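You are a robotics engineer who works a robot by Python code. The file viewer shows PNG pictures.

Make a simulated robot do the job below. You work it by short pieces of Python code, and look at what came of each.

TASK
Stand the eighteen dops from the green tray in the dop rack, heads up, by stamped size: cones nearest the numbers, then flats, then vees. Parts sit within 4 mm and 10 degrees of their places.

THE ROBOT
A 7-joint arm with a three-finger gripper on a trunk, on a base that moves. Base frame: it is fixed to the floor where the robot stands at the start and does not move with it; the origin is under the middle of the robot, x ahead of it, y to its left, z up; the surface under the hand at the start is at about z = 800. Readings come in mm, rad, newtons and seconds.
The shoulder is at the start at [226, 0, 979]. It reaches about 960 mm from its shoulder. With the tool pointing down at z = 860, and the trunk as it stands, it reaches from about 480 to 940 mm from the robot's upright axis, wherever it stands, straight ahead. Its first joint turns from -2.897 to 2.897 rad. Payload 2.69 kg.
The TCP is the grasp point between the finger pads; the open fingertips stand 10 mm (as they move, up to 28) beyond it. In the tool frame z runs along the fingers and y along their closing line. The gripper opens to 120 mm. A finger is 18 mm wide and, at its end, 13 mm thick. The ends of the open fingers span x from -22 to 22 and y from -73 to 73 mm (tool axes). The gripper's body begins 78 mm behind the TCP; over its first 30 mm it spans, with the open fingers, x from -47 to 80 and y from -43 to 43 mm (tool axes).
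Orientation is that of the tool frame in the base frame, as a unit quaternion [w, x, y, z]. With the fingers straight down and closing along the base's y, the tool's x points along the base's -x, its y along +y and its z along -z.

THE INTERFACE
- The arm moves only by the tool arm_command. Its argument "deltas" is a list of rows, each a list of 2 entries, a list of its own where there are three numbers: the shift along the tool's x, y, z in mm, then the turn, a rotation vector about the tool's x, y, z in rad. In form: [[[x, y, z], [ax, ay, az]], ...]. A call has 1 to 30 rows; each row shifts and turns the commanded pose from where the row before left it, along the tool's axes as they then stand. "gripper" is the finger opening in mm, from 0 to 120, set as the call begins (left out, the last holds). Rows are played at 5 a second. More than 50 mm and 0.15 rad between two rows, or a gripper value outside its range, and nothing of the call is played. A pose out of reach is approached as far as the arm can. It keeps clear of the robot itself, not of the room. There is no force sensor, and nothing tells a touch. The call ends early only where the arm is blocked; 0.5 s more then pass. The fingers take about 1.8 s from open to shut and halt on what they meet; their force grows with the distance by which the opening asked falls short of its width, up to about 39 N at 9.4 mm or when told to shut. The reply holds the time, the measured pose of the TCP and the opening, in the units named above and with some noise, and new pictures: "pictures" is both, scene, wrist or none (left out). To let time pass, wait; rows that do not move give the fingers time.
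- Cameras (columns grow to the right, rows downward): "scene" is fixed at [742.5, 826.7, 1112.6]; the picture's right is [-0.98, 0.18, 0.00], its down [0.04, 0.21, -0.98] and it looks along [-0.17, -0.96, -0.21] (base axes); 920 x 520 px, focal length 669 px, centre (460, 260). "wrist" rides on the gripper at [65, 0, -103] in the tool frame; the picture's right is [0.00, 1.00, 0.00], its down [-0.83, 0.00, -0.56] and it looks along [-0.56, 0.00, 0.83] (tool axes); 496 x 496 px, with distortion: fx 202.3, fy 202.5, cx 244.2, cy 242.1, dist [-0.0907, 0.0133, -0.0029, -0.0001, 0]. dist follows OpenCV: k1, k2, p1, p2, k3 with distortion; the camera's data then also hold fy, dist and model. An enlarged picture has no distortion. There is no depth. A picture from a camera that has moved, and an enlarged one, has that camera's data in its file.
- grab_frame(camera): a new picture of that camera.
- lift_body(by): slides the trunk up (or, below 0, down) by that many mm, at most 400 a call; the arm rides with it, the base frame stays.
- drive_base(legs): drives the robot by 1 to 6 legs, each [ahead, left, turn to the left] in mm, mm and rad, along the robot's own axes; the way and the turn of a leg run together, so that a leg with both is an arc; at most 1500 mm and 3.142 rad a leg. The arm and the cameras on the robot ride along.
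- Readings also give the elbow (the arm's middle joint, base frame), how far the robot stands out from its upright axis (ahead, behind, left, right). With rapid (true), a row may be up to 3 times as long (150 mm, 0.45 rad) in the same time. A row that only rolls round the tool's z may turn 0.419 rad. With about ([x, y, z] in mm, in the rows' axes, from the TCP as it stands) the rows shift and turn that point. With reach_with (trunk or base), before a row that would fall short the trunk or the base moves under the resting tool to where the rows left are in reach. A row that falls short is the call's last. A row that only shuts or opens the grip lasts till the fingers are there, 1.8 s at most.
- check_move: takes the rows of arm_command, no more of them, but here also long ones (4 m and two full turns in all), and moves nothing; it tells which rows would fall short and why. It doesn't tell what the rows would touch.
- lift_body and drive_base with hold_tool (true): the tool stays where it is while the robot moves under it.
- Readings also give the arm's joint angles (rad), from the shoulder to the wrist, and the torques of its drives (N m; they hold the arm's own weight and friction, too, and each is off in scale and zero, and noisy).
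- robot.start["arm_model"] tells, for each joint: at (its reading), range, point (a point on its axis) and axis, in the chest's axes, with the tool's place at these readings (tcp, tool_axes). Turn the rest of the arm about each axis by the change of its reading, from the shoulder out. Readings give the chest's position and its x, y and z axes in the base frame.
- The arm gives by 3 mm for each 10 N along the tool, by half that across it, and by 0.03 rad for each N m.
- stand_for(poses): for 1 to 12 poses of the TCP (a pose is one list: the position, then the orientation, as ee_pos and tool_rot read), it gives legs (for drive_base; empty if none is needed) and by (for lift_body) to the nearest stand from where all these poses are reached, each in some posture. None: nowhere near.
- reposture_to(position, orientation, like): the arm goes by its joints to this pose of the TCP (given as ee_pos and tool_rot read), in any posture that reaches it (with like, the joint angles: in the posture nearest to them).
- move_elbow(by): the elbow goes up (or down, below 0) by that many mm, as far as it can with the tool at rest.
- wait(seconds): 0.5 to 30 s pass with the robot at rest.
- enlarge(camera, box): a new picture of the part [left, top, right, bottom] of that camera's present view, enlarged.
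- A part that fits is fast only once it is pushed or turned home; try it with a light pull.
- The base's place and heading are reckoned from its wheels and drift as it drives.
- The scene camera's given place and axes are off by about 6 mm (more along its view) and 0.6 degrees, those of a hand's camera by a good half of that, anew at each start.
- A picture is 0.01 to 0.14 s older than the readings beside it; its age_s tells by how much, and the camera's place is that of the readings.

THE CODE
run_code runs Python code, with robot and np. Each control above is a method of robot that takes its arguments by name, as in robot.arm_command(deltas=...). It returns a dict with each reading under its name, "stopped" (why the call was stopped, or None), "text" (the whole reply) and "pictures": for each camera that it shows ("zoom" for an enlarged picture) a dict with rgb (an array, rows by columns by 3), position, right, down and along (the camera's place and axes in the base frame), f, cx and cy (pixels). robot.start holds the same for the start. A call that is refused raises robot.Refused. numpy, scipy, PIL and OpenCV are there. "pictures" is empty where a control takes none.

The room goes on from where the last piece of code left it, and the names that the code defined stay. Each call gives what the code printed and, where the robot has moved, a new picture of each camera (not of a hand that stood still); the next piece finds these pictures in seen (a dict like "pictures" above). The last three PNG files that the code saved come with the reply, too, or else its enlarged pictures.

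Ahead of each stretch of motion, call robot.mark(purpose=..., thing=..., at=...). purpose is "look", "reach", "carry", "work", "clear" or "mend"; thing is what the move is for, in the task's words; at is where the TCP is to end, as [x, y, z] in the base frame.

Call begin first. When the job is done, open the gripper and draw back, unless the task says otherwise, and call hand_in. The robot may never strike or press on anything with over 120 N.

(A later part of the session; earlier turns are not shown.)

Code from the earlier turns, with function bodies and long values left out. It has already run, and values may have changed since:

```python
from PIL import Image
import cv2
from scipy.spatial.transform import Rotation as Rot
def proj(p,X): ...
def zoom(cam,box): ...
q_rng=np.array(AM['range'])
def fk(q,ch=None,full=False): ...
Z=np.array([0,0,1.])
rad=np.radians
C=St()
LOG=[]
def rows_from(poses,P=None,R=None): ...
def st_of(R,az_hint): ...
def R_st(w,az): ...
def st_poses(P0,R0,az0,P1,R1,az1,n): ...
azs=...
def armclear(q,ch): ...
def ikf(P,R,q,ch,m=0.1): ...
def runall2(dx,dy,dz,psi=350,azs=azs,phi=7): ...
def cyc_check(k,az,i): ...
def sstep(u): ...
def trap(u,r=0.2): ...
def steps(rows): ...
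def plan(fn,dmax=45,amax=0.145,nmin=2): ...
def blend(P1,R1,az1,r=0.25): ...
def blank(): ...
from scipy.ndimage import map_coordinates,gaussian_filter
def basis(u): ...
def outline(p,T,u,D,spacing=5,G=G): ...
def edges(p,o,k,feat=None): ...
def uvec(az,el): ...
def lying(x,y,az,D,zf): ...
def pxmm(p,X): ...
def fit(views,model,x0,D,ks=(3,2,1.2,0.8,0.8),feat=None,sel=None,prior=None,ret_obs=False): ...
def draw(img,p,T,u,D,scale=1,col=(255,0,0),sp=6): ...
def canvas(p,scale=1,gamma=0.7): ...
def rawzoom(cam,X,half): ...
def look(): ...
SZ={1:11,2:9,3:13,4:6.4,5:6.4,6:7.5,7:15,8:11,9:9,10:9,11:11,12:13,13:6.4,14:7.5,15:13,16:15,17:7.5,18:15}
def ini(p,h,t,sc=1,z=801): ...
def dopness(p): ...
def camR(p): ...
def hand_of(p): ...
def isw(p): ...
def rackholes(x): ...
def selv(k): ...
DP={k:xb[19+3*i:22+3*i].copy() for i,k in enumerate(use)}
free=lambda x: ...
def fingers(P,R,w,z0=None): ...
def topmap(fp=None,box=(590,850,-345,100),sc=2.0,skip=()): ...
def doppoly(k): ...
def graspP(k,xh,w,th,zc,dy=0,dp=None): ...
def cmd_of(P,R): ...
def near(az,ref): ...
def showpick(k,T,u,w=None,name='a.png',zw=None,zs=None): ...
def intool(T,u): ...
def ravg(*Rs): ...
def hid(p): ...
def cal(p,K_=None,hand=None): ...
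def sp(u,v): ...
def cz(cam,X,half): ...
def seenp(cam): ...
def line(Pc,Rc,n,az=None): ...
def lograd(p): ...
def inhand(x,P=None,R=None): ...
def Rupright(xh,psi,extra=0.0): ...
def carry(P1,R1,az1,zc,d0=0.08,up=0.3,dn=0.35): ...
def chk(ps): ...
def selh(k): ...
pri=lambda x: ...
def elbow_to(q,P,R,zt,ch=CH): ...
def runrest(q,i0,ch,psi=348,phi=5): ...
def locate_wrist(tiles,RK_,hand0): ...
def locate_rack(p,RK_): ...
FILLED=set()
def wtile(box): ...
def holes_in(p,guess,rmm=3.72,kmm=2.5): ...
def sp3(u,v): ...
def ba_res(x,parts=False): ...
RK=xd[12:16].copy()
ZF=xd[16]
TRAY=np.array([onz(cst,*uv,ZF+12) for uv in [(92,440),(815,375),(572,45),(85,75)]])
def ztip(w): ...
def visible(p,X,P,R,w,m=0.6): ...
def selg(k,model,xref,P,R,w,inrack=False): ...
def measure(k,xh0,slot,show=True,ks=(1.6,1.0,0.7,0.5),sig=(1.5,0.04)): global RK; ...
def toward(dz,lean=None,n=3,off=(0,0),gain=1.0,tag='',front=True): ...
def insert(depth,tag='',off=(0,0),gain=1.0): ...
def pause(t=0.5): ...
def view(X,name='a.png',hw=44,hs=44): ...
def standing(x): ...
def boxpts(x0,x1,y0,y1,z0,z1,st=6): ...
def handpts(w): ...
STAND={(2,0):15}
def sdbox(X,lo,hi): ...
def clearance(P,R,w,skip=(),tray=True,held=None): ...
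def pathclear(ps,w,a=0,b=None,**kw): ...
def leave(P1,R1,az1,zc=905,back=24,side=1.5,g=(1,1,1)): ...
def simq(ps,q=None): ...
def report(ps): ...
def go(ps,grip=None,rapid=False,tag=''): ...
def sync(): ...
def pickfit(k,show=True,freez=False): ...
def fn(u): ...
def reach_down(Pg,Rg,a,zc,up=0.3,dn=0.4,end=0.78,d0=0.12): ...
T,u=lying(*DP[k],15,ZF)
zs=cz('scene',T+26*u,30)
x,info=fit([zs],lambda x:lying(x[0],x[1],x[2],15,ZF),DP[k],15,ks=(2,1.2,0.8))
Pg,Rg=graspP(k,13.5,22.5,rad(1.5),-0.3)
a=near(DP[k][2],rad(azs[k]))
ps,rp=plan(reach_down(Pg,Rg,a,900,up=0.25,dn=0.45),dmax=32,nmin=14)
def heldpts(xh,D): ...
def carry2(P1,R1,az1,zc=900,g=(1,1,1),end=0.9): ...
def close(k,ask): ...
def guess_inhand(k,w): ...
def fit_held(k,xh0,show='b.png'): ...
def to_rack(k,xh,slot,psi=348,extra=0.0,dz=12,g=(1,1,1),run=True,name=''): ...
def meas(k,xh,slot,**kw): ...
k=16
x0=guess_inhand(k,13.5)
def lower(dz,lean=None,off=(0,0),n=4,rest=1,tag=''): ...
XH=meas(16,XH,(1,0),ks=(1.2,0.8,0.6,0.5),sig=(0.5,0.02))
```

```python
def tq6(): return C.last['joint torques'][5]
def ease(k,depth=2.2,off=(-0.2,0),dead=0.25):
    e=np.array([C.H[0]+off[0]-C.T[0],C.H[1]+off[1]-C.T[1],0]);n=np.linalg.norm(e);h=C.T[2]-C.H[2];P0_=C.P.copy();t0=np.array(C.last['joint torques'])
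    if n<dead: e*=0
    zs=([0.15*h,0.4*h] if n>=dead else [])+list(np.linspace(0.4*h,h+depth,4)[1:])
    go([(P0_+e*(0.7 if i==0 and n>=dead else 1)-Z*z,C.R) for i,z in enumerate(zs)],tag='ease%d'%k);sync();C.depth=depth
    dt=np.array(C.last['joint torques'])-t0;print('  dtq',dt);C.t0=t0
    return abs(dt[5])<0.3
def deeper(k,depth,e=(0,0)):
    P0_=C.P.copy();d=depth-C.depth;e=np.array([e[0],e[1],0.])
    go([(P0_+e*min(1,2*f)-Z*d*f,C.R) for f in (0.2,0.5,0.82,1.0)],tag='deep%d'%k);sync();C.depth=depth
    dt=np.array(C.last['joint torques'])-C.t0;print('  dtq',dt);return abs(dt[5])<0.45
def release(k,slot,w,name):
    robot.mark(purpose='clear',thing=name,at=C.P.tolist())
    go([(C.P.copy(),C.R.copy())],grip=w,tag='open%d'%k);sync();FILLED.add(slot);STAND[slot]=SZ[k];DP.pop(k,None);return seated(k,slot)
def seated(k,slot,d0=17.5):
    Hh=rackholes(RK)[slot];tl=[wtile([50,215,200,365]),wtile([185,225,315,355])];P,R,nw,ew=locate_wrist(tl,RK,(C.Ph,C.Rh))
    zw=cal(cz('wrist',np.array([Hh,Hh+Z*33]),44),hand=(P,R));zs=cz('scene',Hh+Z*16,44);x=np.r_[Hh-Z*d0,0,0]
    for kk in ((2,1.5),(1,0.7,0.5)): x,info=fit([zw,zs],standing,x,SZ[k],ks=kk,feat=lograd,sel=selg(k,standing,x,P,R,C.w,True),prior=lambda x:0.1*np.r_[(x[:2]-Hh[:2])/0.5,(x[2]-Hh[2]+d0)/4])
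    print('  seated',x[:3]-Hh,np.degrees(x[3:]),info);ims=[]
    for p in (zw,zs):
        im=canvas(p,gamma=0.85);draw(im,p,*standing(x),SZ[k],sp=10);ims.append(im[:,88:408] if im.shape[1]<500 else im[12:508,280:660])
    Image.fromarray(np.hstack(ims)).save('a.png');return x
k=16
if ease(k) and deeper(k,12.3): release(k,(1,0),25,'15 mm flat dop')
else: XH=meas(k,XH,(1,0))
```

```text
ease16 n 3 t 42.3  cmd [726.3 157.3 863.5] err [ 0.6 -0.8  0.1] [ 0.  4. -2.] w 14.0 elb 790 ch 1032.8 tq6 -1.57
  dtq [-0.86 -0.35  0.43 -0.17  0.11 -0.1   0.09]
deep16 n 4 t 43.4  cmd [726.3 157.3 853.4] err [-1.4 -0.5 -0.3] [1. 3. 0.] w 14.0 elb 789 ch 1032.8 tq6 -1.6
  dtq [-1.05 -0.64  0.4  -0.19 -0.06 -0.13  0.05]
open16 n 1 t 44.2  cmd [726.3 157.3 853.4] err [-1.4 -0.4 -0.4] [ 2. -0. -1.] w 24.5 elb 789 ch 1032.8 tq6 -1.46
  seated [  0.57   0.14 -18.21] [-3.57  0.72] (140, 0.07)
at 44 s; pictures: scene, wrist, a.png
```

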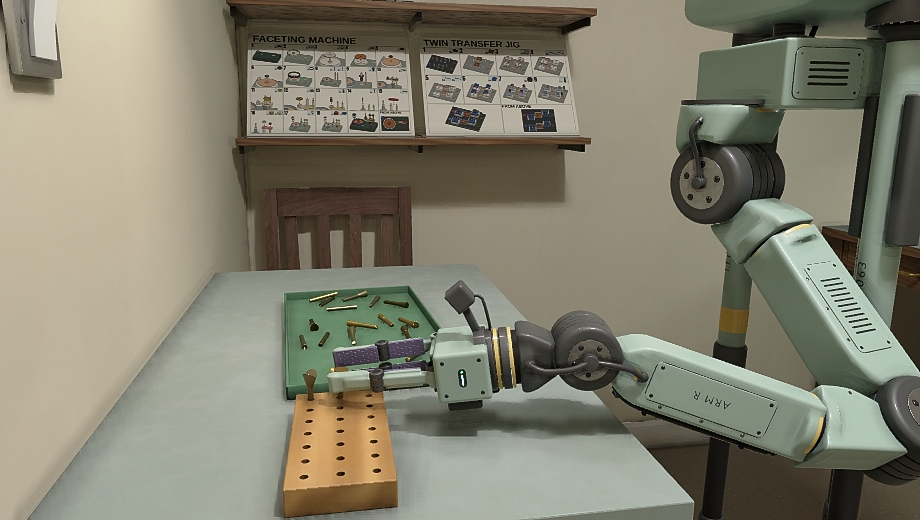

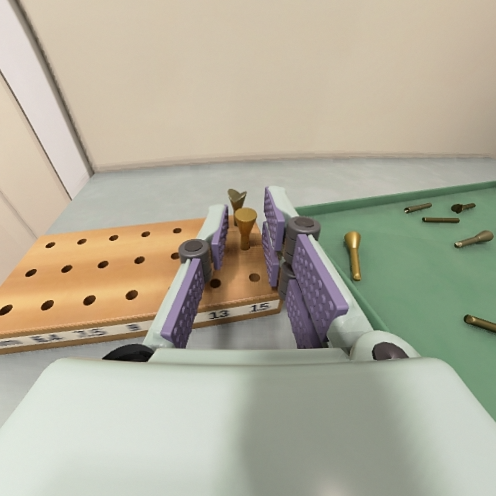

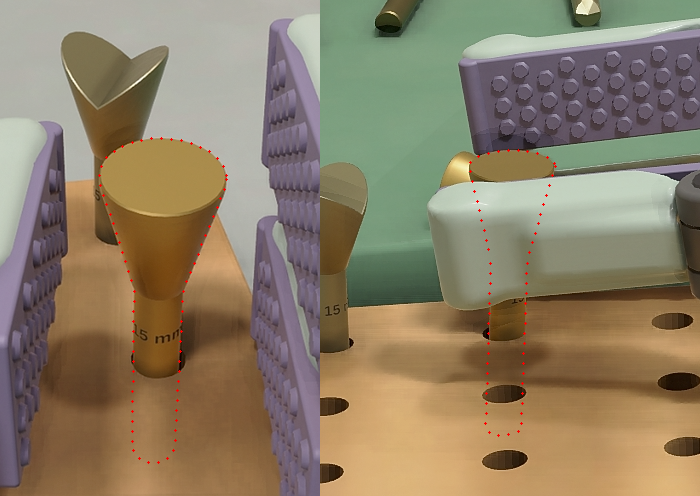

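```python
def leave2(P1,R1,az1,zc=900,back=22,side=0.0,g=(1,1,1),end=0.86,dn=0.36,b0=0.22):
    P0_,R0_=C.P.copy(),C.R.copy();w0,a0=st_of(R0_,C.az);w1,a1=st_of(R1,az1)
    h=R0_[:,2].copy();h[2]=0;h/=np.linalg.norm(h);l=np.cross(Z,h)
    def fn(u):
        s=float(trap((u-0.13)/(end-0.13),0.2));b=float(sstep(u/b0));Pb=P0_-h*back*b+l*side*float(sstep(u/0.08))
        p=Pb+(P1-Pb)*s**g[0];p[2]=P0_[2]+(zc-P0_[2])*float(sstep((u-0.06)/0.28))+(P1[2]-zc)*float(sstep((u-1+dn)/dn))
        return p,R_st(w0+(w1-w0)*s**g[1],a0+(a1-a0)*s**g[2])
    return fn
def scenefit(k):
    T,u=lying(*DP[k],SZ[k],ZF);zs=cz('scene',T+26*u,30)
    x,info=fit([zs],lambda x:lying(x[0],x[1],x[2],SZ[k],ZF),DP[k],SZ[k],ks=(2,1.2,0.8),sel=selv(k));return (x-DP[k])*[1,1,57.3],info
def wristfit(k,half=42):
    T,u=lying(*DP[k],SZ[k],ZF);zw=cz('wrist',T+26*u,half)
    if hasattr(C,'Pv') and np.linalg.norm(C.Pv-C.Ph)<3: zw=cal(zw,hand=(C.Pv,C.Rv))
    x,info=fit([zw],lambda x:lying(x[0],x[1],x[2],SZ[k],ZF),DP[k],SZ[k],ks=(2.5,1.2,0.8),sel=selv(k));im=canvas(zw);draw(im,zw,*lying(*DP[k],SZ[k],ZF),SZ[k]);return (x-DP[k])*[1,1,57.3],info,im
def seg_dist(A,B):
    "least gap between two convex-ish polygons in the plane (negative: overlap)"
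    def dens(Pq): return np.vstack([np.linspace(Pq[i],Pq[(i+1)%len(Pq)],12) for i in range(len(Pq))])
    A=np.asarray(A)[:,:2].astype(np.float32);B=np.asarray(B)[:,:2].astype(np.float32)
    return min(min(-cv2.pointPolygonTest(B,(float(x),float(y)),True) for x,y in dens(A)),min(-cv2.pointPolygonTest(A,(float(x),float(y)),True) for x,y in dens(B)))
def room(P,R,w,ks=None):
    o={}
    for n,F in zip('BAS',fingers(P,R,w)):
        for j in DP:
            if np.linalg.norm(doppoly(j).mean(0)-F[:,:2].mean(0))<50:
                d=seg_dist(F,doppoly(j))
                if d<5: o['%s-%d'%(n,j)]=round(d,1)
        d=min(cv2.pointPolygonTest(TRAY[:,:2].astype(np.float32),(float(x),float(y)),True) for x,y,_ in F)
        if d<6:o[n+'-wall']=round(d,1)
    return o
def approach(k,xh,w,th=1.5,dy=0,hover=0,name='',g=(1,1,1),az=None,run=True,zc=900,z0=-0.2):
    Pg,Rg=graspP(k,xh,w,rad(th),z0,dy=dy);a=near(DP[k][2],rad(azs[k] if az is None else az));print('  room',room(Pg,Rg,w))
    ps,rp=plan(leave2(Pg+Z*hover,Rg,a,g=g,zc=zc,**(dict(end=0.95,dn=0.3) if hover else {})),nmin=18);Q=report(ps)
    pc=pathclear(ps,max(w,C.w),1,-6);print('  path',pc,[(p-Pg).round().tolist() for p,_ in ps[-6:]])
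    t=chk(ps)
    if t!='every row is in reach': print(t);return
    if not run or pc['dops'][0]<0.8 or pc['rack'][0]<0.8: print('not run');return
    robot.mark(purpose='reach',thing=name,at=Pg.tolist());go(ps,grip=w,rapid=rp,tag='reach%d'%k);sync();return True
k=18;d,info,im=wristfit(k);print(d,info);Image.fromarray(im).save('b.png')
if np.abs(d[:2]).max()<3 and info[0]>60:
    DP[k]=DP[k]+d/[1,1,57.3]*0.5
    if approach(k,13.3,22,name='15 mm cone dop'): pickfit(k)
```

```text
[ 0.14  0.8  -1.59] (138, 0.12)
  room {'B-18': 3.5, 'S-18': 4.5, 'S-wall': 4.6}
  rows 18 steps [16.32  0.14] qend [-0.94  1.56  1.47  1.7   1.57  1.7  -0.28] armclear 71 231 margin 0.19 j4
  path {'table': (19.8, 1), 'rack': (6.5, 1), 'tray': (37.3, 1), 'dops': (4.2, 1)} [[-4.0, 12.0, 60.0], [-2.0, 4.0, 47.0], [-0.0, 0.0, 31.0], [0.0, 0.0, 16.0], [0.0, 0.0, 4.0], [0.0, 0.0, 0.0]]
reach18 n 18 t 48.1  cmd [744.   50.9 830.8] err [1.  0.5 0.9] [-2.  1. -1.] w 20.9 elb 1037 ch 1032.8 tq6 -0.31
  D 18 moved [ 2.75 -0.9  -0.61] (159, 0.12) in tool (array([-34.11,  -0.08,  24.68]), array([15.57,  0.51, 19.07]))
at 48 s; pictures: scene, wrist, b.png, a.png
```

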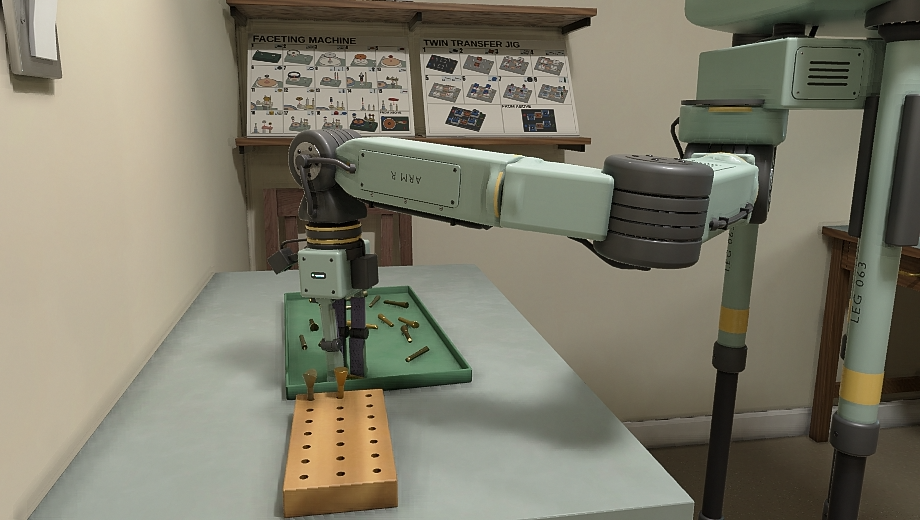

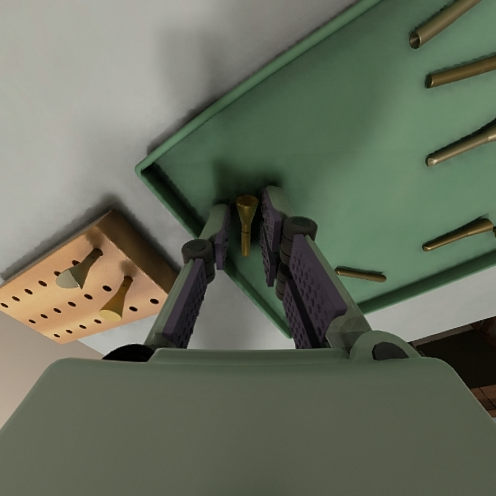

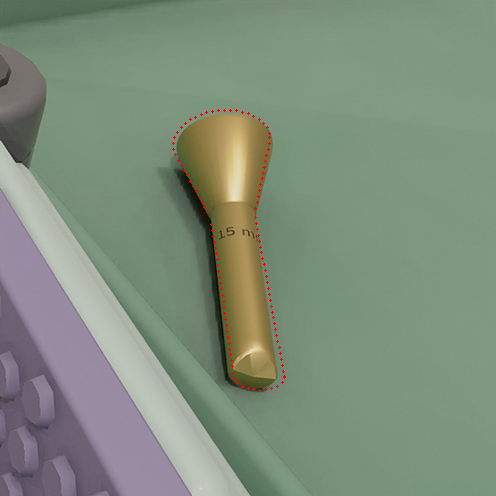

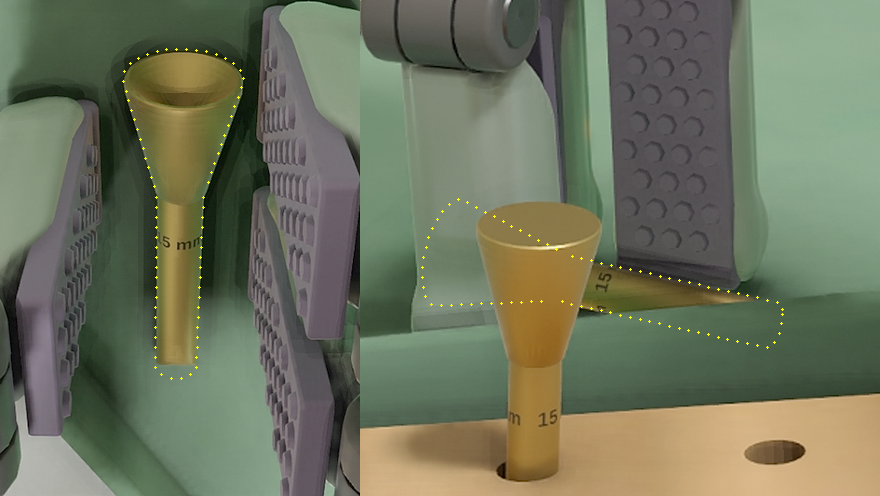

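```python
def adjust(k,xh,tol=0.9):
    Tt,Ht,ut=intool(*lying(*DP[k],SZ[k],ZF));dx=Ht[0]-xh
    if abs(dx)>tol:
        h=C.R[:,0].copy();h[2]=0;h/=np.linalg.norm(h);go([(C.P+h*dx,C.R.copy())],tag='adj%d'%k);sync()
def guess_inhand(k,w=None):
    Tt,Ht,ut=intool(*lying(*DP[k],SZ[k],ZF));return np.array([Tt[0],0.0,Tt[2],0.0,ut[2]/ut[0]])
k=18;adjust(k,13.7);x0=guess_inhand(k);close(k,9.5);XH=fit_held(k,x0)
if 11<C.w<15.5 and XH[0]<-35 and to_rack(k,XH,(0,0),extra=0.5,name='15 mm cone dop'): XH=meas(k,XH,(0,0))
```

```text
adj18 n 1 t 48.8  cmd [745.7  50.  830.8] err [-0.6 -0.   0.9] [-0.  1. -3.] w 21.6 elb 1036 ch 1032.8 tq6 -0.56
close18 n 1 t 49.5  cmd [745.7  50.  830.8] err [ 1.  -1.7 -0. ] [-4.  2. -5.] w 14.1 elb 1035 ch 1032.7 tq6 -0.01
  held [-35.271, -0.44, 21.921, -0.001, -0.112] (99, 0.04)
  rows 16 steps [21.86  0.14] qend [-2.05  0.9   1.75  2.34  2.28  0.46 -0.09] armclear 95 95 margin 0.17 j4
  path {'table': (36.4, 15), 'rack': (12.4, 15), 'tray': (44.2, 6), 'dops': (14.0, 15)} final armclear 74 final {'table': 14.0, 'rack': 1.1, 'dops': 10.7}
carry18 n 16 t 53.0  cmd [699.9 155.3 876.1] err [-0.5 -0.2 -1.4] [ 1. -1.  2.] w 13.0 elb 801 ch 1035.7 tq6 -1.56
  rack [746.99 230.72] -0.0010 19 0.11 | hand-vis [0.19 0.33 0.08] 15 0.1 | xh [-34.733, 2.024, 20.462, -0.049, -0.1] (100, 0.15)
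  tail-hole [-1.75 -2.54 12.5 ] lean deg [1.8  2.52]
  vis-cmd [-0.05  0.21 -0.6 ] [-1.   0.9  0.7]
at 53 s; pictures: scene, wrist, b.png, a.png
```

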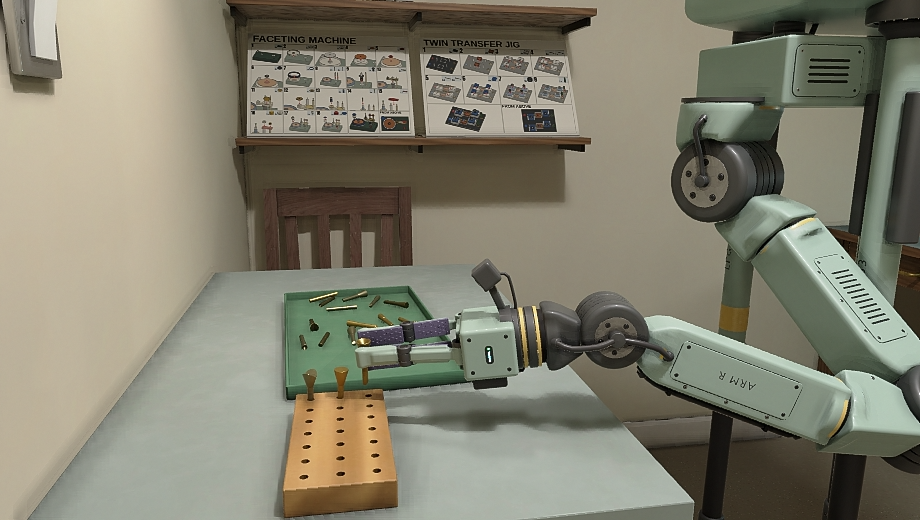

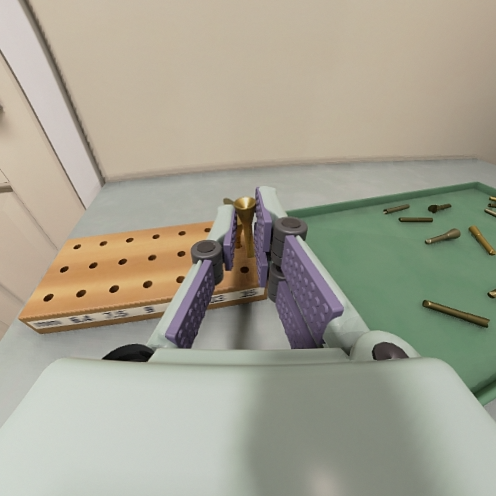

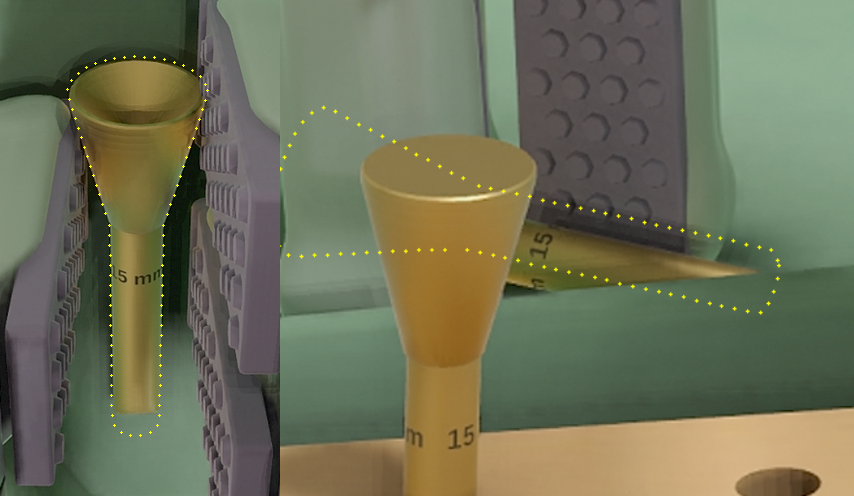

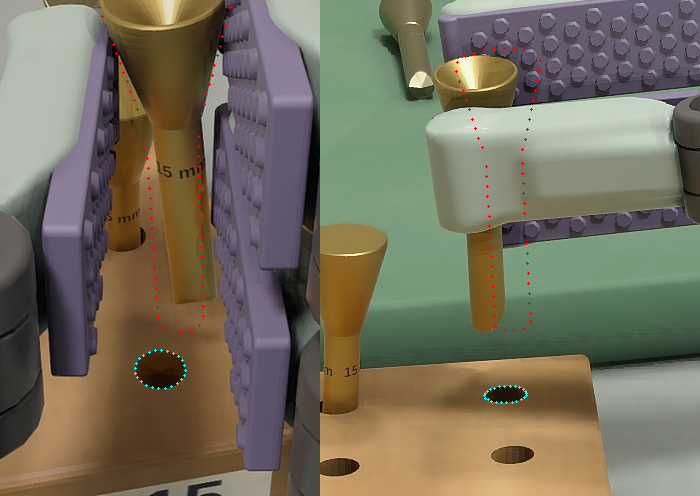

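```python
def escore(p,T,u,D,sel,feat=lograd,sp=None):
    sc=pxmm(p,T+25*u);o=outline(p,T,u,D,sp or sc*1.2);o=o[sel(p,o)]
    if len(o)<5: return 0,0
    F=feat(p);a=o[:,4:6]+o[:,6:8]*2;b=o[:,4:6]-o[:,6:8]*2
    g=np.linalg.norm(np.stack([map_coordinates(F[...,c],[a[:,1],a[:,0]],order=1,mode='nearest')-map_coordinates(F[...,c],[b[:,1],b[:,0]],order=1,mode='nearest') for c in range(3)],1),axis=1)
    return np.minimum(g,0.5).sum(),len(o)
def measure(k,xh0,slot,show=True,ks=(1.3,0.9,0.7,0.5),sig=(1.5,0.03),multi=True):
    global RK
    sr=cal(zoom('scene',[260,385,430,490]));rk,n,e=locate_rack(sr,RK)
    if n>=3: RK=rk
    tl=[wtile([50,215,200,365]),wtile([185,225,315,355])]
    P,R,nw,ew=locate_wrist(tl,RK,(C.Ph,C.Rh));C.Pv,C.Rv=P,R
    md=lambda x:inhand(x,P,R);T,u=md(xh0);Hh=rackholes(RK)[slot]
    zw=cal(cz('wrist',np.array([T+46*u,T,Hh if T[2]-Hh[2]<8 else T]),44),hand=(P,R));zs=cz('scene',T+16*u,44)
    starts=[xh0.copy()]
    if multi:
        Rr=SZ[k]/2;sl=(Rr-3.175)/(xh0[0]+72);fl=np.array([xh0[0],C.w/2-3.175+sl*(-22-xh0[0])+0.2,xh0[2],-sl,xh0[4]])
        for b in ([xh0,fl,(xh0+fl)/2] if abs(fl[1]-xh0[1])>1.2 else [xh0]):
            for dz in (0,-1.6,1.6):
                if dz or b is not xh0: starts.append(b+[0,0,dz,0,0])
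    pri=lambda x:0.25*np.array([(x[0]-xh0[0])/sig[0],(x[4]-xh0[4])/sig[1]]);best=None
    for xh in starts:
        try:
            for kk in (ks[:2],ks[2:]): sg=selg(k,md,xh,P,R,C.w,True);xh,info=fit([zw,zs],md,xh,SZ[k],ks=kk,feat=lograd,sel=sg,prior=pri)
        except ValueError: continue
        sc=[escore(p,*md(xh),SZ[k],sg) for p in (zw,zs)];s_=[a/max(b,1) for a,b in sc]
        if best is None or sum(s_)>best[0]: best=(sum(s_),xh,info,s_)
    _,xh,info,s_=best;C.score=min(s_)
    T,u=md(xh);C.T,C.u,C.H=T,u,Hh
    print('  rack',RK[:2],n,e,'| holes',nw,ew,'| xh',xh.round(3).tolist(),info,'score',np.round(s_,2))
    print('  tail-hole',T-Hh,'lean deg',np.degrees(u[:2]))
    if show:
        ims=[];th=np.linspace(0,2*np.pi,24,endpoint=False);ring=np.stack([np.cos(th),np.sin(th),0*th],1)
        for p in (zw,zs):
            im=canvas(p,gamma=0.85);draw(im,p,T,u,SZ[k],col=(255,0,0),sp=10)
            for q in proj(p,Hh+ring*3.72): cv2.circle(im,tuple(q.round().astype(int).tolist()),1,(0,255,255),-1)
            ims.append(im[:,108:388] if im.shape[1]<500 else im[12:508,320:620])
        Image.fromarray(np.hstack(ims)).save(show if isinstance(show,str) else 'a.png')
    return xh
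def fit_held(k,xh0,show='b.png'):
    "the dop in the closed fingers, still on the tray floor: its height is the floor's"
    full=lambda x:np.array([x[0],x[1],xh0[2],x[2],xh0[4]]);md=lambda x:inhand(full(x));T,u=inhand(xh0);zw=cz('wrist',T+27*u,42);zs=cz('scene',T+22*u,28)
    pri=lambda x:0.25*np.array([(x[0]-xh0[0])/0.4]);best=None
    sl=(SZ[k]/2-3.175)/(xh0[0]+72)
    for x in (xh0[[0,1,3]],np.array([xh0[0],C.w/2-3.175+sl*(-22-xh0[0]),-sl])):
        for kk in ((1.6,1.1),(0.8,0.6)):
            sg=selg(k,md,x,C.Ph,C.Rh,C.w);s2=lambda p,o:sg(p,o)&(o[:,0]>3);x,info=fit([zw],md,x,SZ[k],ks=kk,sel=s2,prior=pri)
        a,b=escore(zw,*md(x),SZ[k],s2)
        if best is None or a/b>best[0]: best=(a/b,x,info)
    xh=full(best[1]);print('  held',xh.round(3).tolist(),best[2],round(best[0],2))
    ims=[]
    for p in (zw,zs):
        im=canvas(p,gamma=0.65);draw(im,p,*inhand(xh),SZ[k],col=(255,255,0),sp=10);ims.append(im[:,108:388] if im.shape[1]<500 else im[12:508,260:660])
    Image.fromarray(np.hstack(ims)).save(show);return xh
XH=meas(18,np.array([-35.3,0,24.7,0,-0.112]),(0,0))
```

```text
rack [746.99 230.72] 19 0.11 | holes 15 0.1 | xh [-35.71, 4.597, 25.381, -0.109, -0.117] (196, 0.11) score [0.46 0.45]
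  tail-hole [ 2.38 -6.04 10.93] lean deg [1.52 6.  ]
  vis-cmd [-0.05  0.21 -0.61] [-1.   0.8  0.7]
at 53 s; pictures: a.png
```

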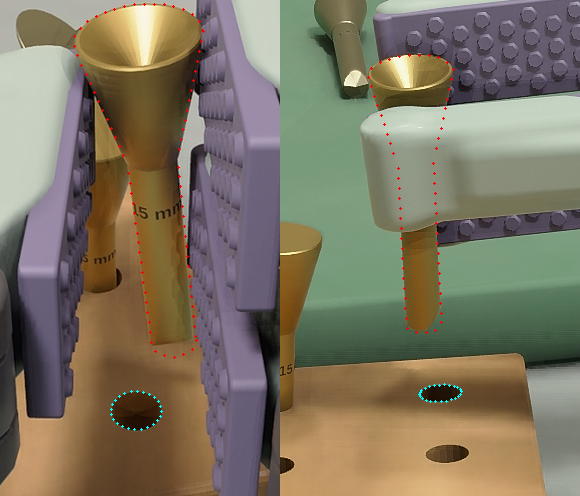

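```python
def maxdepth(w,want=13.0,gap=0.9):
    d=want
    while d>6:
        c=clearance(C.Pv+np.array([C.H[0]-C.T[0],C.H[1]-C.T[1],-(C.T[2]-C.H[2])-d]),C.Rv,w,tray=False)
        if c['rack']>gap and c['table']>6: break
        d-=0.25
    print('  depth',d,{a:round(float(b),1) for a,b in c.items()});return d
def finish(k,xh,slot,wopen,name,want=13.0):
    "from just over the rim: ease in, slide down, let go"
    e=C.T-C.H
    if C.score<0.2 or np.linalg.norm(e[:2]-[-0.2,0])>1.1 or not 0.2<e[2]<3: print('  not lined up');return False
    d=maxdepth(wopen,want)
    if ease(k) and deeper(k,d):
        release(k,slot,wopen,name);return True
    meas(k,xh,slot,multi=False);return False
k=18;lower(1.5,lean=(0.9,1.0),off=(-0.2,0),n=5,tag='near18')
XH=meas(k,XH,(0,0),sig=(0.5,0.02),multi=False,show='b.png')
finish(k,XH,(0,0),25,'15 mm cone dop')
```

```text
near18 n 6 t 54.3  cmd [696.9 158.  867.1] err [ 0.2  0.3 -1.3] [-6. -6.  1.] w 13.0 elb 803 ch 1035.7 tq6 -1.44
  rack [746.99 230.72] 19 0.11 | holes 16 0.15 | xh [-35.732, 4.575, 25.349, -0.11, -0.115] (198, 0.11) score [0.45 0.46]
  tail-hole [ 0.42 -0.27  1.96] lean deg [0.79 1.43]
  vis-cmd [ 0.44  0.15 -0.25] [-7.6 -3.2  1.6]
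  depth 11.25 {'table': 14.8, 'rack': 1.0, 'dops': 14.9}
ease18 n 5 t 55.6  cmd [696.3 158.3 862.9] err [0.  0.5 0.5] [-4. -3.  2.] w 13.0 elb 807 ch 1035.7 tq6 -1.64
  dtq [-0.54  0.48  0.32 -0.34  0.02 -0.2   0.09]
deep18 n 4 t 56.8  cmd [696.3 158.3 853.8] err [-0.8  0.   1.5] [-6. -6.  1.] w 13.0 elb 803 ch 1035.7 tq6 -1.58
  dtq [-1.18 -0.21  0.1   0.07  0.01 -0.14  0.12]
open18 n 1 t 57.4  cmd [696.3 158.3 853.8] err [-0.3  0.7  0.8] [ 5. -7.  4.] w 25.3 elb 805 ch 1035.7 tq6 -1.47
  seated [ -0.75  -0.5  -18.13] [-0.72  0.17] (146, 0.09)
at 58 s; pictures: scene, wrist, b.png, a.png
```

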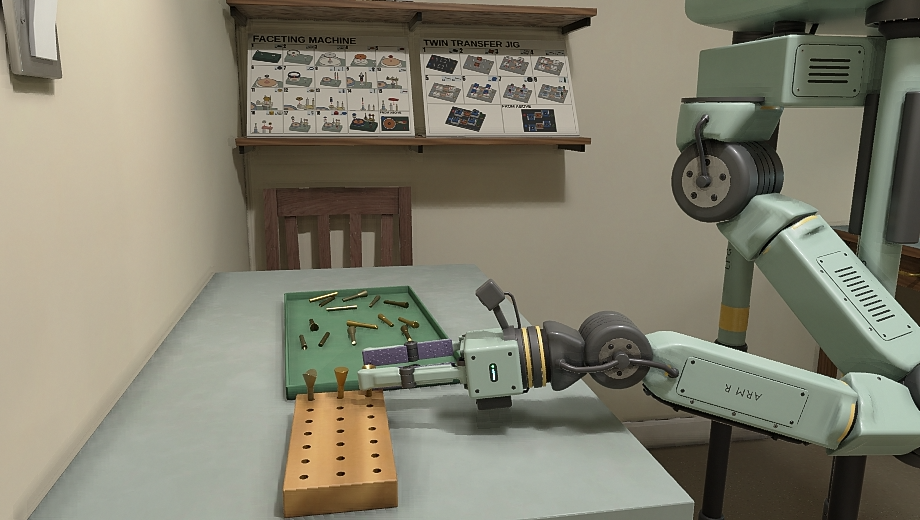

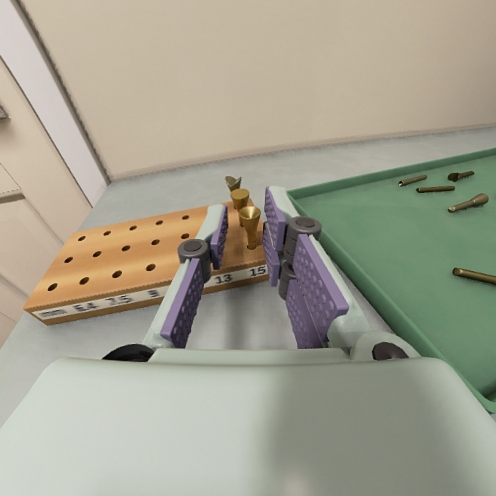

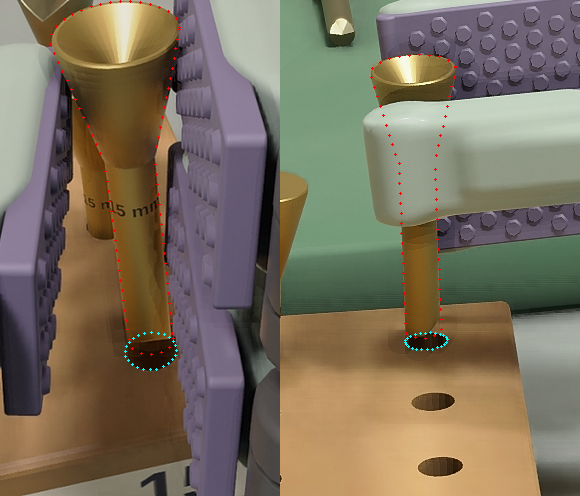

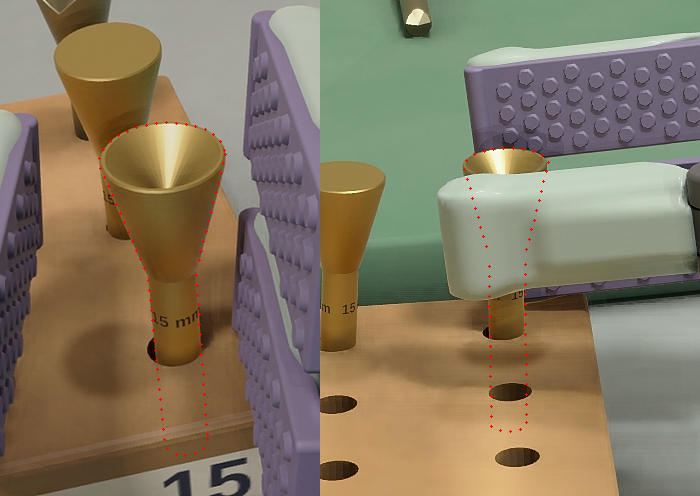

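```python
def tabulate(slot,xh,wopen,psis,extra=0.5,depth=12):
    for psi in psis:
        Rp=Rupright(xh,rad(psi),rad(extra));Pp=rackholes(RK)[slot]-Z*depth-Rp@xh[:3]
        c=clearance(Pp,Rp,wopen,tray=False);f,b=handpts(wopen);X=Pp+b@Rp.T
        print(psi,{a:round(float(v),1) for a,v in c.items()},'palm-rack %.1f'%sdbox(X,[RK[0]-46,RK[1]-95,790],[RK[0]+46,RK[1]+95,RK[2]]).min())
tabulate((2,1),np.array([-37.5,-0.5,25,0,-0.095]),20,(-20,-25,-30,-35,-40))
tabulate((2,1),np.array([-37.5,4,25,-0.09,-0.095]),20,(-20,-25,-30,-35,-40))
for k in (15,12):
    d,info,im=wristfit(k);print(k,d,info,scenefit(k))
blank()
```

```text
-20 {'table': 14.2, 'rack': 3.3, 'dops': -5.7} palm-rack 7.3
-25 {'table': 14.2, 'rack': 3.3, 'dops': -3.8} palm-rack 5.1
-30 {'table': 14.2, 'rack': 3.3, 'dops': -1.7} palm-rack 5.1
-35 {'table': 14.2, 'rack': 3.3, 'dops': 0.2} palm-rack 5.1
-40 {'table': 14.2, 'rack': 1.6, 'dops': 2.0} palm-rack 1.6
-20 {'table': 13.3, 'rack': 1.6, 'dops': -5.1} palm-rack 9.9
-25 {'table': 13.3, 'rack': 1.6, 'dops': -3.2} palm-rack 8.3
-30 {'table': 13.3, 'rack': 1.6, 'dops': -1.3} palm-rack 7.3
-35 {'table': 13.3, 'rack': 1.6, 'dops': 0.3} palm-rack 5.7
-40 {'table': 13.3, 'rack': -1.3, 'dops': 1.9} palm-rack -1.3
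15 [1.33 0.99 0.52] (77, 0.25) (array([-0.19,  3.03,  0.52]), (32, 0.14))
12 [ 0.72 -0.92  0.59] (173, 0.08) (array([-0.07,  0.03, -0.04]), (85, 0.11))
at 58 s; pictures: z.png
```

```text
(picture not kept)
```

```python
import copy,itertools
def dry(k,xh,w,slot,psi,az=None,g1s=((1,1,1),),g2s=((1,1,1),),th=1.5,extra=0.5,depth=12):
    sv=(C.P.copy(),C.R.copy(),C.az,C.q.copy())
    Pg,Rg=graspP(k,xh,w,rad(th),-0.2);a=near(DP[k][2],rad(azs[k] if az is None else az))
    el=np.arctan((SZ[k]/2-3.175)/50)+rad(th);xx=np.array([xh-50,0,23.5+np.tan(el)*12,0,-np.tan(el)])
    for g1 in g1s:
        C.P,C.R,C.az,C.q=sv
        ps,rp=plan(leave2(Pg,Rg,a,g=g1),nmin=18);Q,ch=simq(ps);m1=np.minimum(Q-q_rng[:,0],q_rng[:,1]-Q).min(0);s1=steps(rows_from(ps))[1]
        for g2 in g2s:
            C.P,C.R,C.az,C.q=Pg,Rg,a,Q[-1]
            Rp=Rupright(xx,rad(psi),rad(extra));Pp=rackholes(RK)[slot]+Z*12-Rp@xx[:3]
            p2,rp=plan(carry2(Pp,Rp,rad(psi),g=g2));p2=p2+[(Pp-Z*(12+depth)*f,Rp) for f in (.5,1)];Q2,_=simq(p2);m2=np.minimum(Q2-q_rng[:,0],q_rng[:,1]-Q2).min(0)
            print(g1,g2,'step %.2f'%s1,'m1 %.2f j%d'%(m1.min(),m1.argmin()+1),'m2 %.2f j%d'%(m2.min(),m2.argmin()+1),'clear',int(armclear(Q2[-1],ch)),'elbow',int(fk(Q2[-1],ch,True)[2][3][2]),Q2[-1])
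    C.P,C.R,C.az,C.q=sv
dry(15,12.5,20,(2,1),324,g2s=((1,1,1),(1,1.6,1),(1.5,1,1),(1,1,1.6)))
```

```text
(1, 1, 1) (1, 1, 1) step 0.14 m1 0.08 j6 m2 0.11 j6 clear 26 elbow 743 [-1.58  0.58  1.07  1.8   1.42  1.06  0.96]
(1, 1, 1) (1, 1.6, 1) step 0.14 m1 0.08 j6 m2 0.10 j6 clear 23 elbow 739 [-1.55  0.55  1.03  1.8   1.45  1.09  0.96]
(1, 1, 1) (1.5, 1, 1) step 0.14 m1 0.08 j6 m2 0.11 j6 clear 31 elbow 752 [-1.62  0.62  1.15  1.8   1.38  1.01  0.97]
(1, 1, 1) (1, 1, 1.6) step 0.14 m1 0.08 j6 m2 0.11 j6 clear 25 elbow 742 [-1.57  0.57  1.06  1.8   1.43  1.07  0.96]
at 58 s; pictures: none, as the robot has not moved
```

```python
def warp(s,g): return s**g if g>=1 else 1-(1-s)**(1/g)
def leave2(P1,R1,az1,zc=900,back=22,side=0.0,g=(1,1,1),end=0.86,dn=0.36,b0=0.22,bx=0):
    P0_,R0_=C.P.copy(),C.R.copy();w0,a0=st_of(R0_,C.az);w1,a1=st_of(R1,az1)
    h=R0_[:,2].copy();h[2]=0;h/=np.linalg.norm(h);l=np.cross(Z,h)
    def fn(u):
        s=float(np.clip(trap((u-0.13)/(end-0.13),0.2),0,1));b=float(sstep(u/b0));Pb=P0_-h*back*b+l*side*float(sstep(u/0.08))
        p=Pb+(P1-Pb)*warp(s,g[0]);p[0]+=bx*np.sin(np.pi*s)**2;p[2]=P0_[2]+(zc-P0_[2])*float(sstep((u-0.06)/0.28))+(P1[2]-zc)*float(sstep((u-1+dn)/dn))
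        return p,R_st(w0+(w1-w0)*warp(s,g[1]),a0+(a1-a0)*warp(s,g[2]))
    return fn
def carry2(P1,R1,az1,zc=900,g=(1,1,1),end=0.9,bx=0):
    P0_,R0_=C.P.copy(),C.R.copy();w0,a0=st_of(R0_,C.az);w1,a1=st_of(R1,az1)
    def fn(u):
        s=float(np.clip(trap((u-0.08)/(end-0.08),0.2),0,1));p=P0_+(P1-P0_)*warp(s,g[0]);p[0]+=bx*np.sin(np.pi*s)**2
        p[2]=P0_[2]+(zc-P0_[2])*float(sstep(u/0.3))+(P1[2]-zc)*float(sstep((u-0.72)/0.28))
        return p,R_st(w0+(w1-w0)*warp(s,g[1]),a0+(a1-a0)*warp(s,g[2]))
    return fn
G1=[(1,1,1),(0.65,1.5,1),(1.5,0.65,1),(1,1.5,0.65),(1,0.65,1.5)]
dry(15,12.5,20,(2,1),330,g1s=G1,g2s=[(1,1,1)])
dry(15,12.5,20,(2,1),330,g1s=[(1,1,1)],g2s=G1[1:])
Rp=Rupright(np.array([-37.5,0,25,0,-0.095]),rad(330),rad(0.5));Pp=rackholes(RK)[(2,1)]-Z*12-Rp@np.array([-37.5,0,25]);ch=np.array(C.last['chest position'])
q=C.q
for p,r in st_poses(C.P,C.R,C.az,Pp,Rp,rad(330),8): q=ikf(p,r,q,ch)
for zt in (780,810,840,870,900,950): q=elbow_to(q,Pp,Rp,zt,ch);print(zt,int(armclear(q,ch)),q)
```

```text
(1, 1, 1) (1, 1, 1) step 0.14 m1 0.08 j6 m2 0.11 j6 clear 34 elbow 747 [-1.71  0.61  1.25  1.9   1.48  0.89  0.88]
(0.65, 1.5, 1) (1, 1, 1) step 0.16 m1 0.04 j6 m2 0.10 j6 clear 33 elbow 746 [-1.7   0.61  1.25  1.9   1.48  0.9   0.88]
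(1.5, 0.65, 1) (1, 1, 1) step 0.16 m1 0.10 j6 m2 0.14 j6 clear 36 elbow 752 [-1.72  0.64  1.28  1.9   1.46  0.86  0.88]
(1, 1.5, 0.65) (1, 1, 1) step 0.17 m1 0.06 j6 m2 0.11 j6 clear 34 elbow 747 [-1.7   0.61  1.25  1.9   1.48  0.89  0.88]
(1, 0.65, 1.5) (1, 1, 1) step 0.16 m1 0.09 j6 m2 0.13 j6 clear 35 elbow 751 [-1.72  0.63  1.27  1.9   1.46  0.87  0.88]
(1, 1, 1) (0.65, 1.5, 1) step 0.14 m1 0.08 j6 m2 0.10 j6 clear 26 elbow 730 [-1.63  0.52  1.12  1.9   1.56  0.99  0.87]
(1, 1, 1) (1.5, 0.65, 1) step 0.14 m1 0.08 j6 m2 0.12 j6 clear 53 elbow 794 [-1.78  0.82  1.46  1.9   1.28  0.68  0.93]
(1, 1, 1) (1, 1.5, 0.65) step 0.14 m1 0.08 j6 m2 0.10 j6 clear 30 elbow 737 [-1.67  0.56  1.18  1.9   1.52  0.95  0.87]
(1, 1, 1) (1, 0.65, 1.5) step 0.14 m1 0.08 j6 m2 0.11 j6 clear 40 elbow 762 [-1.74  0.69  1.33  1.9   1.42  0.82  0.89]
780 79 [-1.69  1.48  1.92  1.9   2.76 -0.33 -0.93]
810 79 [-1.69  1.48  1.92  1.9   2.76 -0.33 -0.93]
840 79 [-1.69  1.48  1.92  1.9   2.76 -0.33 -0.93]
870 79 [-1.69  1.48  1.92  1.9   2.76 -0.33 -0.93]
900 79 [-1.69  1.48  1.92  1.9   2.76 -0.33 -0.93]
950 79 [-1.69  1.48  1.92  1.9   2.76 -0.33 -0.93]
at 58 s; pictures: none, as the robot has not moved
```

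```python
dry(15,12.5,20,(2,1),330,g1s=[(1,1,1),(1.5,0.65,1)],g2s=[(1.7,0.6,1),(2,0.5,1),(2,0.65,1),(2,0.5,0.7),(2,0.5,1.4),(2.5,0.45,1)])
```

```text
(1, 1, 1) (1.7, 0.6, 1) step 0.14 m1 0.08 j6 m2 0.12 j6 clear 59 elbow 811 [-1.78  0.89  1.52  1.9   1.2   0.61  0.97]
(1, 1, 1) (2, 0.5, 1) step 0.14 m1 0.08 j6 m2 0.12 j6 clear 78 elbow 1038 [-1.63  1.62  2.03  1.89  2.31 -0.42 -0.56]
(1, 1, 1) (2, 0.65, 1) step 0.14 m1 0.08 j6 m2 0.12 j6 clear 60 elbow 815 [-1.78  0.91  1.53  1.9   1.19  0.6   0.98]
(1, 1, 1) (2, 0.5, 0.7) step 0.14 m1 0.08 j6 m2 0.12 j6 clear 78 elbow 1040 [-1.63  1.63  2.04  1.89  2.29 -0.43 -0.55]
(1, 1, 1) (2, 0.5, 1.4) step 0.14 m1 0.08 j6 m2 0.12 j6 clear 78 elbow 1030 [-1.64  1.6   2.01  1.89  2.36 -0.4  -0.61]
(1, 1, 1) (2.5, 0.45, 1) step 0.14 m1 0.08 j6 m2 0.12 j6 clear 78 elbow 997 [-1.68  1.5   1.94  1.89  2.66 -0.34 -0.84]
(1.5, 0.65, 1) (1.7, 0.6, 1) step 0.16 m1 0.10 j6 m2 0.15 j6 clear 60 elbow 814 [-1.78  0.9   1.52  1.9   1.19  0.6   0.98]
(1.5, 0.65, 1) (2, 0.5, 1) step 0.16 m1 0.10 j6 m2 0.15 j6 clear 78 elbow 1023 [-1.65  1.58  2.    1.89  2.42 -0.39 -0.65]
(1.5, 0.65, 1) (2, 0.65, 1) step 0.16 m1 0.10 j6 m2 0.15 j6 clear 78 elbow 1074 [-1.57  1.73  2.13  1.89  2.07 -0.52 -0.4 ]
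(1.5, 0.65, 1) (2, 0.5, 0.7) step 0.16 m1 0.10 j6 m2 0.15 j6 clear 78 elbow 1028 [-1.64  1.59  2.01  1.89  2.38 -0.4  -0.62]
(1.5, 0.65, 1) (2, 0.5, 1.4) step 0.16 m1 0.10 j6 m2 0.15 j6 clear 78 elbow 1015 [-1.66  1.55  1.98  1.89  2.5  -0.37 -0.71]
(1.5, 0.65, 1) (2.5, 0.45, 1) step 0.16 m1 0.10 j6 m2 0.11 j5 clear 78 elbow 989 [-1.69  1.48  1.92  1.89  2.75 -0.33 -0.92]
at 58 s; pictures: none, as the robot has not moved
```

```python
k=15
if approach(k,12.5,20,name='13 mm vee dop'): pickfit(k)
```

```text
room {'B-15': 3.5, 'S-15': 4.1}
  rows 30 steps [19.7   0.14] qend [-0.43  1.33  1.21  1.49  1.85  1.87 -2.69] armclear 64 161 margin 0.08 j6
  path {'table': (15.4, 1), 'rack': (1.1, 1), 'tray': (24.8, 23), 'dops': (3.1, 1)} [[-0.0, 1.0, 31.0], [0.0, 0.0, 21.0], [0.0, 0.0, 13.0], [0.0, 0.0, 6.0], [0.0, 0.0, 2.0], [0.0, 0.0, 0.0]]
reach15 n 30 t 64.1  cmd [ 784.1 -154.5  830.7] err [0.6 0.8 1.4] [ 3. -8.  1.] w 20.3 elb 1008 ch 1035.3 tq6 -0.22
  D 15 moved [ 0.71  2.04 -0.56] (107, 0.12) in tool (array([-35.92,   0.29,  24.82]), array([13.86,  1.  , 20.28]))
at 64 s; pictures: scene, wrist, a.png
```

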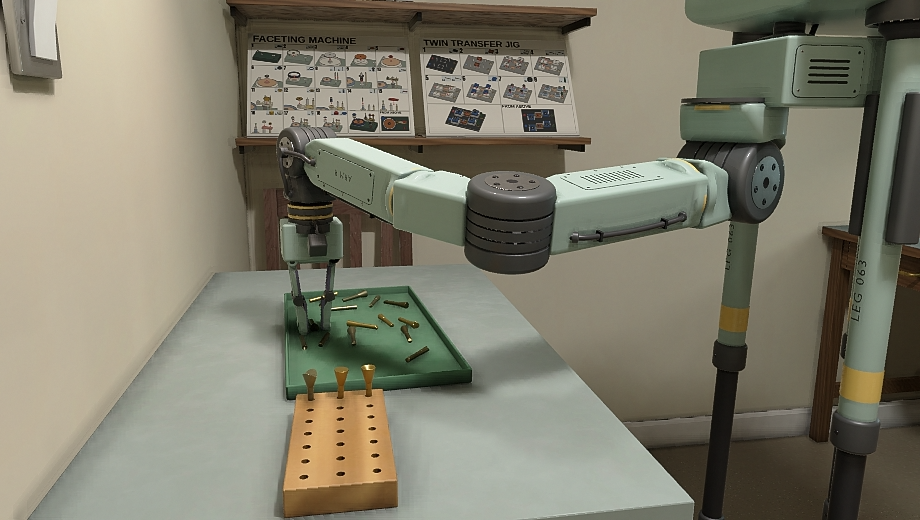

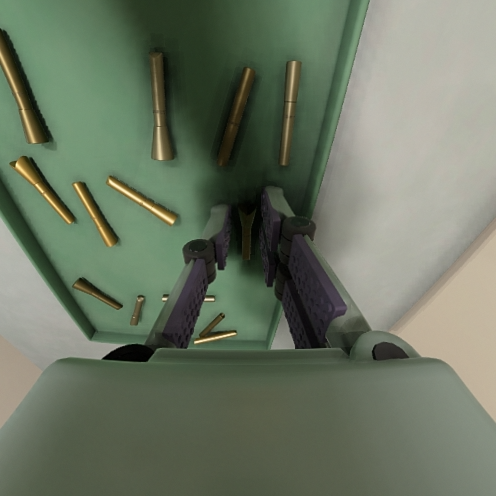

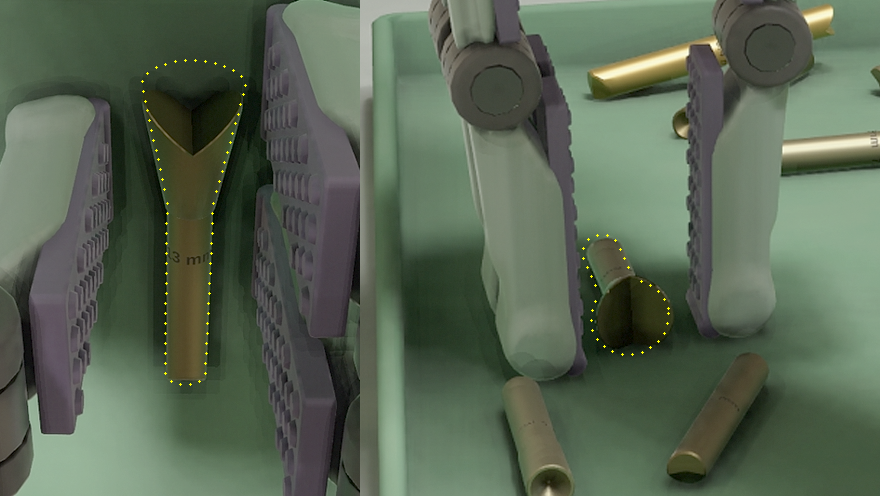

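```python
def to_rack(k,xh,slot,psi=348,extra=0.0,dz=12,gs=((1,1,1),(1.25,0.8,1),(1.5,0.65,1),(1.7,0.6,1),(1.85,0.58,1),(0.8,1.25,1),(0.65,1.5,1)),run=True,name='',wopen=None,depth=12.5,need=60):
    Hh=rackholes(RK)[slot];Rp=Rupright(xh,rad(psi),rad(extra));Pp=Hh+Z*dz-Rp@xh[:3];opts=[]
    for g in gs:
        ps,rp=plan(carry2(Pp,Rp,rad(psi),g=g));Q,ch=simq(ps+[(Pp-Z*(dz+depth)*f,Rp) for f in (0.5,1)])
        ac=armclear(Q[-1],ch);mg=np.minimum(Q-q_rng[:,0],q_rng[:,1]-Q).min();q6=Q[:,5].min()
        ok=q6>0.22 and mg>0.0 and Q[-1][4]<2.65;opts.append((min(ac,need)+(0 if ok else -100)-0.01*len(opts),g,ps,rp,ac,q6,mg,Q))
        if ok and ac>=need: break
    _,g,ps,rp,ac,q6,mg,Q=max(opts,key=lambda o:o[0])
    pc=pathclear(ps,C.w,4,None,held=heldpts(xh,SZ[k]))
    print('  g',g,'rows',len(ps),'step %.2f'%steps(rows_from(ps))[1],'armclear',int(ac),'q6min %.2f mg %.2f'%(q6,mg),Q[-1],'path',pc,'final',{a:round(float(b),1) for a,b in clearance(Pp-Z*(dz+depth),Rp,wopen or SZ[k]+6,tray=False).items()})
    t=chk(ps)
    if t!='every row is in reach': print(t);return
    if not run or ac<54 or q6<0.15 or min(v[0] for v in pc.values())<1.5: print('not run',[(o[1],int(o[4]),round(o[5],2),round(o[6],2)) for o in opts]);return
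    robot.mark(purpose='carry',thing=name,at=(Pp-Z*(dz+depth)).tolist());go(ps,rapid=rp,tag='carry%d'%k);sync()
    qe,ch=simq([(Pp-Z*(dz+depth)*f,Rp) for f in (0.5,1)]);C.ac=armclear(qe[-1],ch);print('  real armclear at depth',int(C.ac),C.q);return True
k=15;x0=guess_inhand(k);x0[0]=-37.4;close(k,8);XH=fit_held(k,x0)
if 10<C.w<13.8 and to_rack(k,XH,(2,1),psi=329,extra=0.5,name='13 mm vee dop',wopen=18.5): XH=meas(k,XH,(2,1))
```

```text
close15 n 1 t 64.9  cmd [ 784.1 -154.5  830.7] err [1.  1.1 0.9] [-0. -5.  1.] w 12.3 elb 1006 ch 1035.2 tq6 0.14
  held [-38.86, 0.603, 24.82, -0.026, -0.091] (84, 0.22) 0.48
  g (1.25, 0.8, 1) rows 30 step 0.15 armclear 50 q6min 0.58 mg 0.26 [-1.76  0.8   1.43  1.88  1.28  0.72  0.97] path {'table': (36.0, 29), 'rack': (12.0, 29), 'tray': (25.1, 4), 'dops': (-5.3, 23)} final {'table': 14.3, 'rack': 3.6, 'dops': -1.4}
not run [((1, 1, 1), 42, np.float64(0.77), np.float64(0.26)), ((1.25, 0.8, 1), 50, np.float64(0.58), np.float64(0.26)), ((1.5, 0.65, 1), 59, np.float64(0.21), np.float64(0.26)), ((1.7, 0.6, 1), 79, np.float64(-0.49), np.float64(0.26)), ((1.85, 0.58, 1), 79, np.float64(-0.42), np.float64(0.26)), ((0.8, 1.25, 1), 36, np.float64(0.87), np.float64(0.24)), ((0.65, 1.5, 1), 32, np.float64(0.91), np.float64(0.23))]
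at 65 s; pictures: scene, wrist, b.png
```

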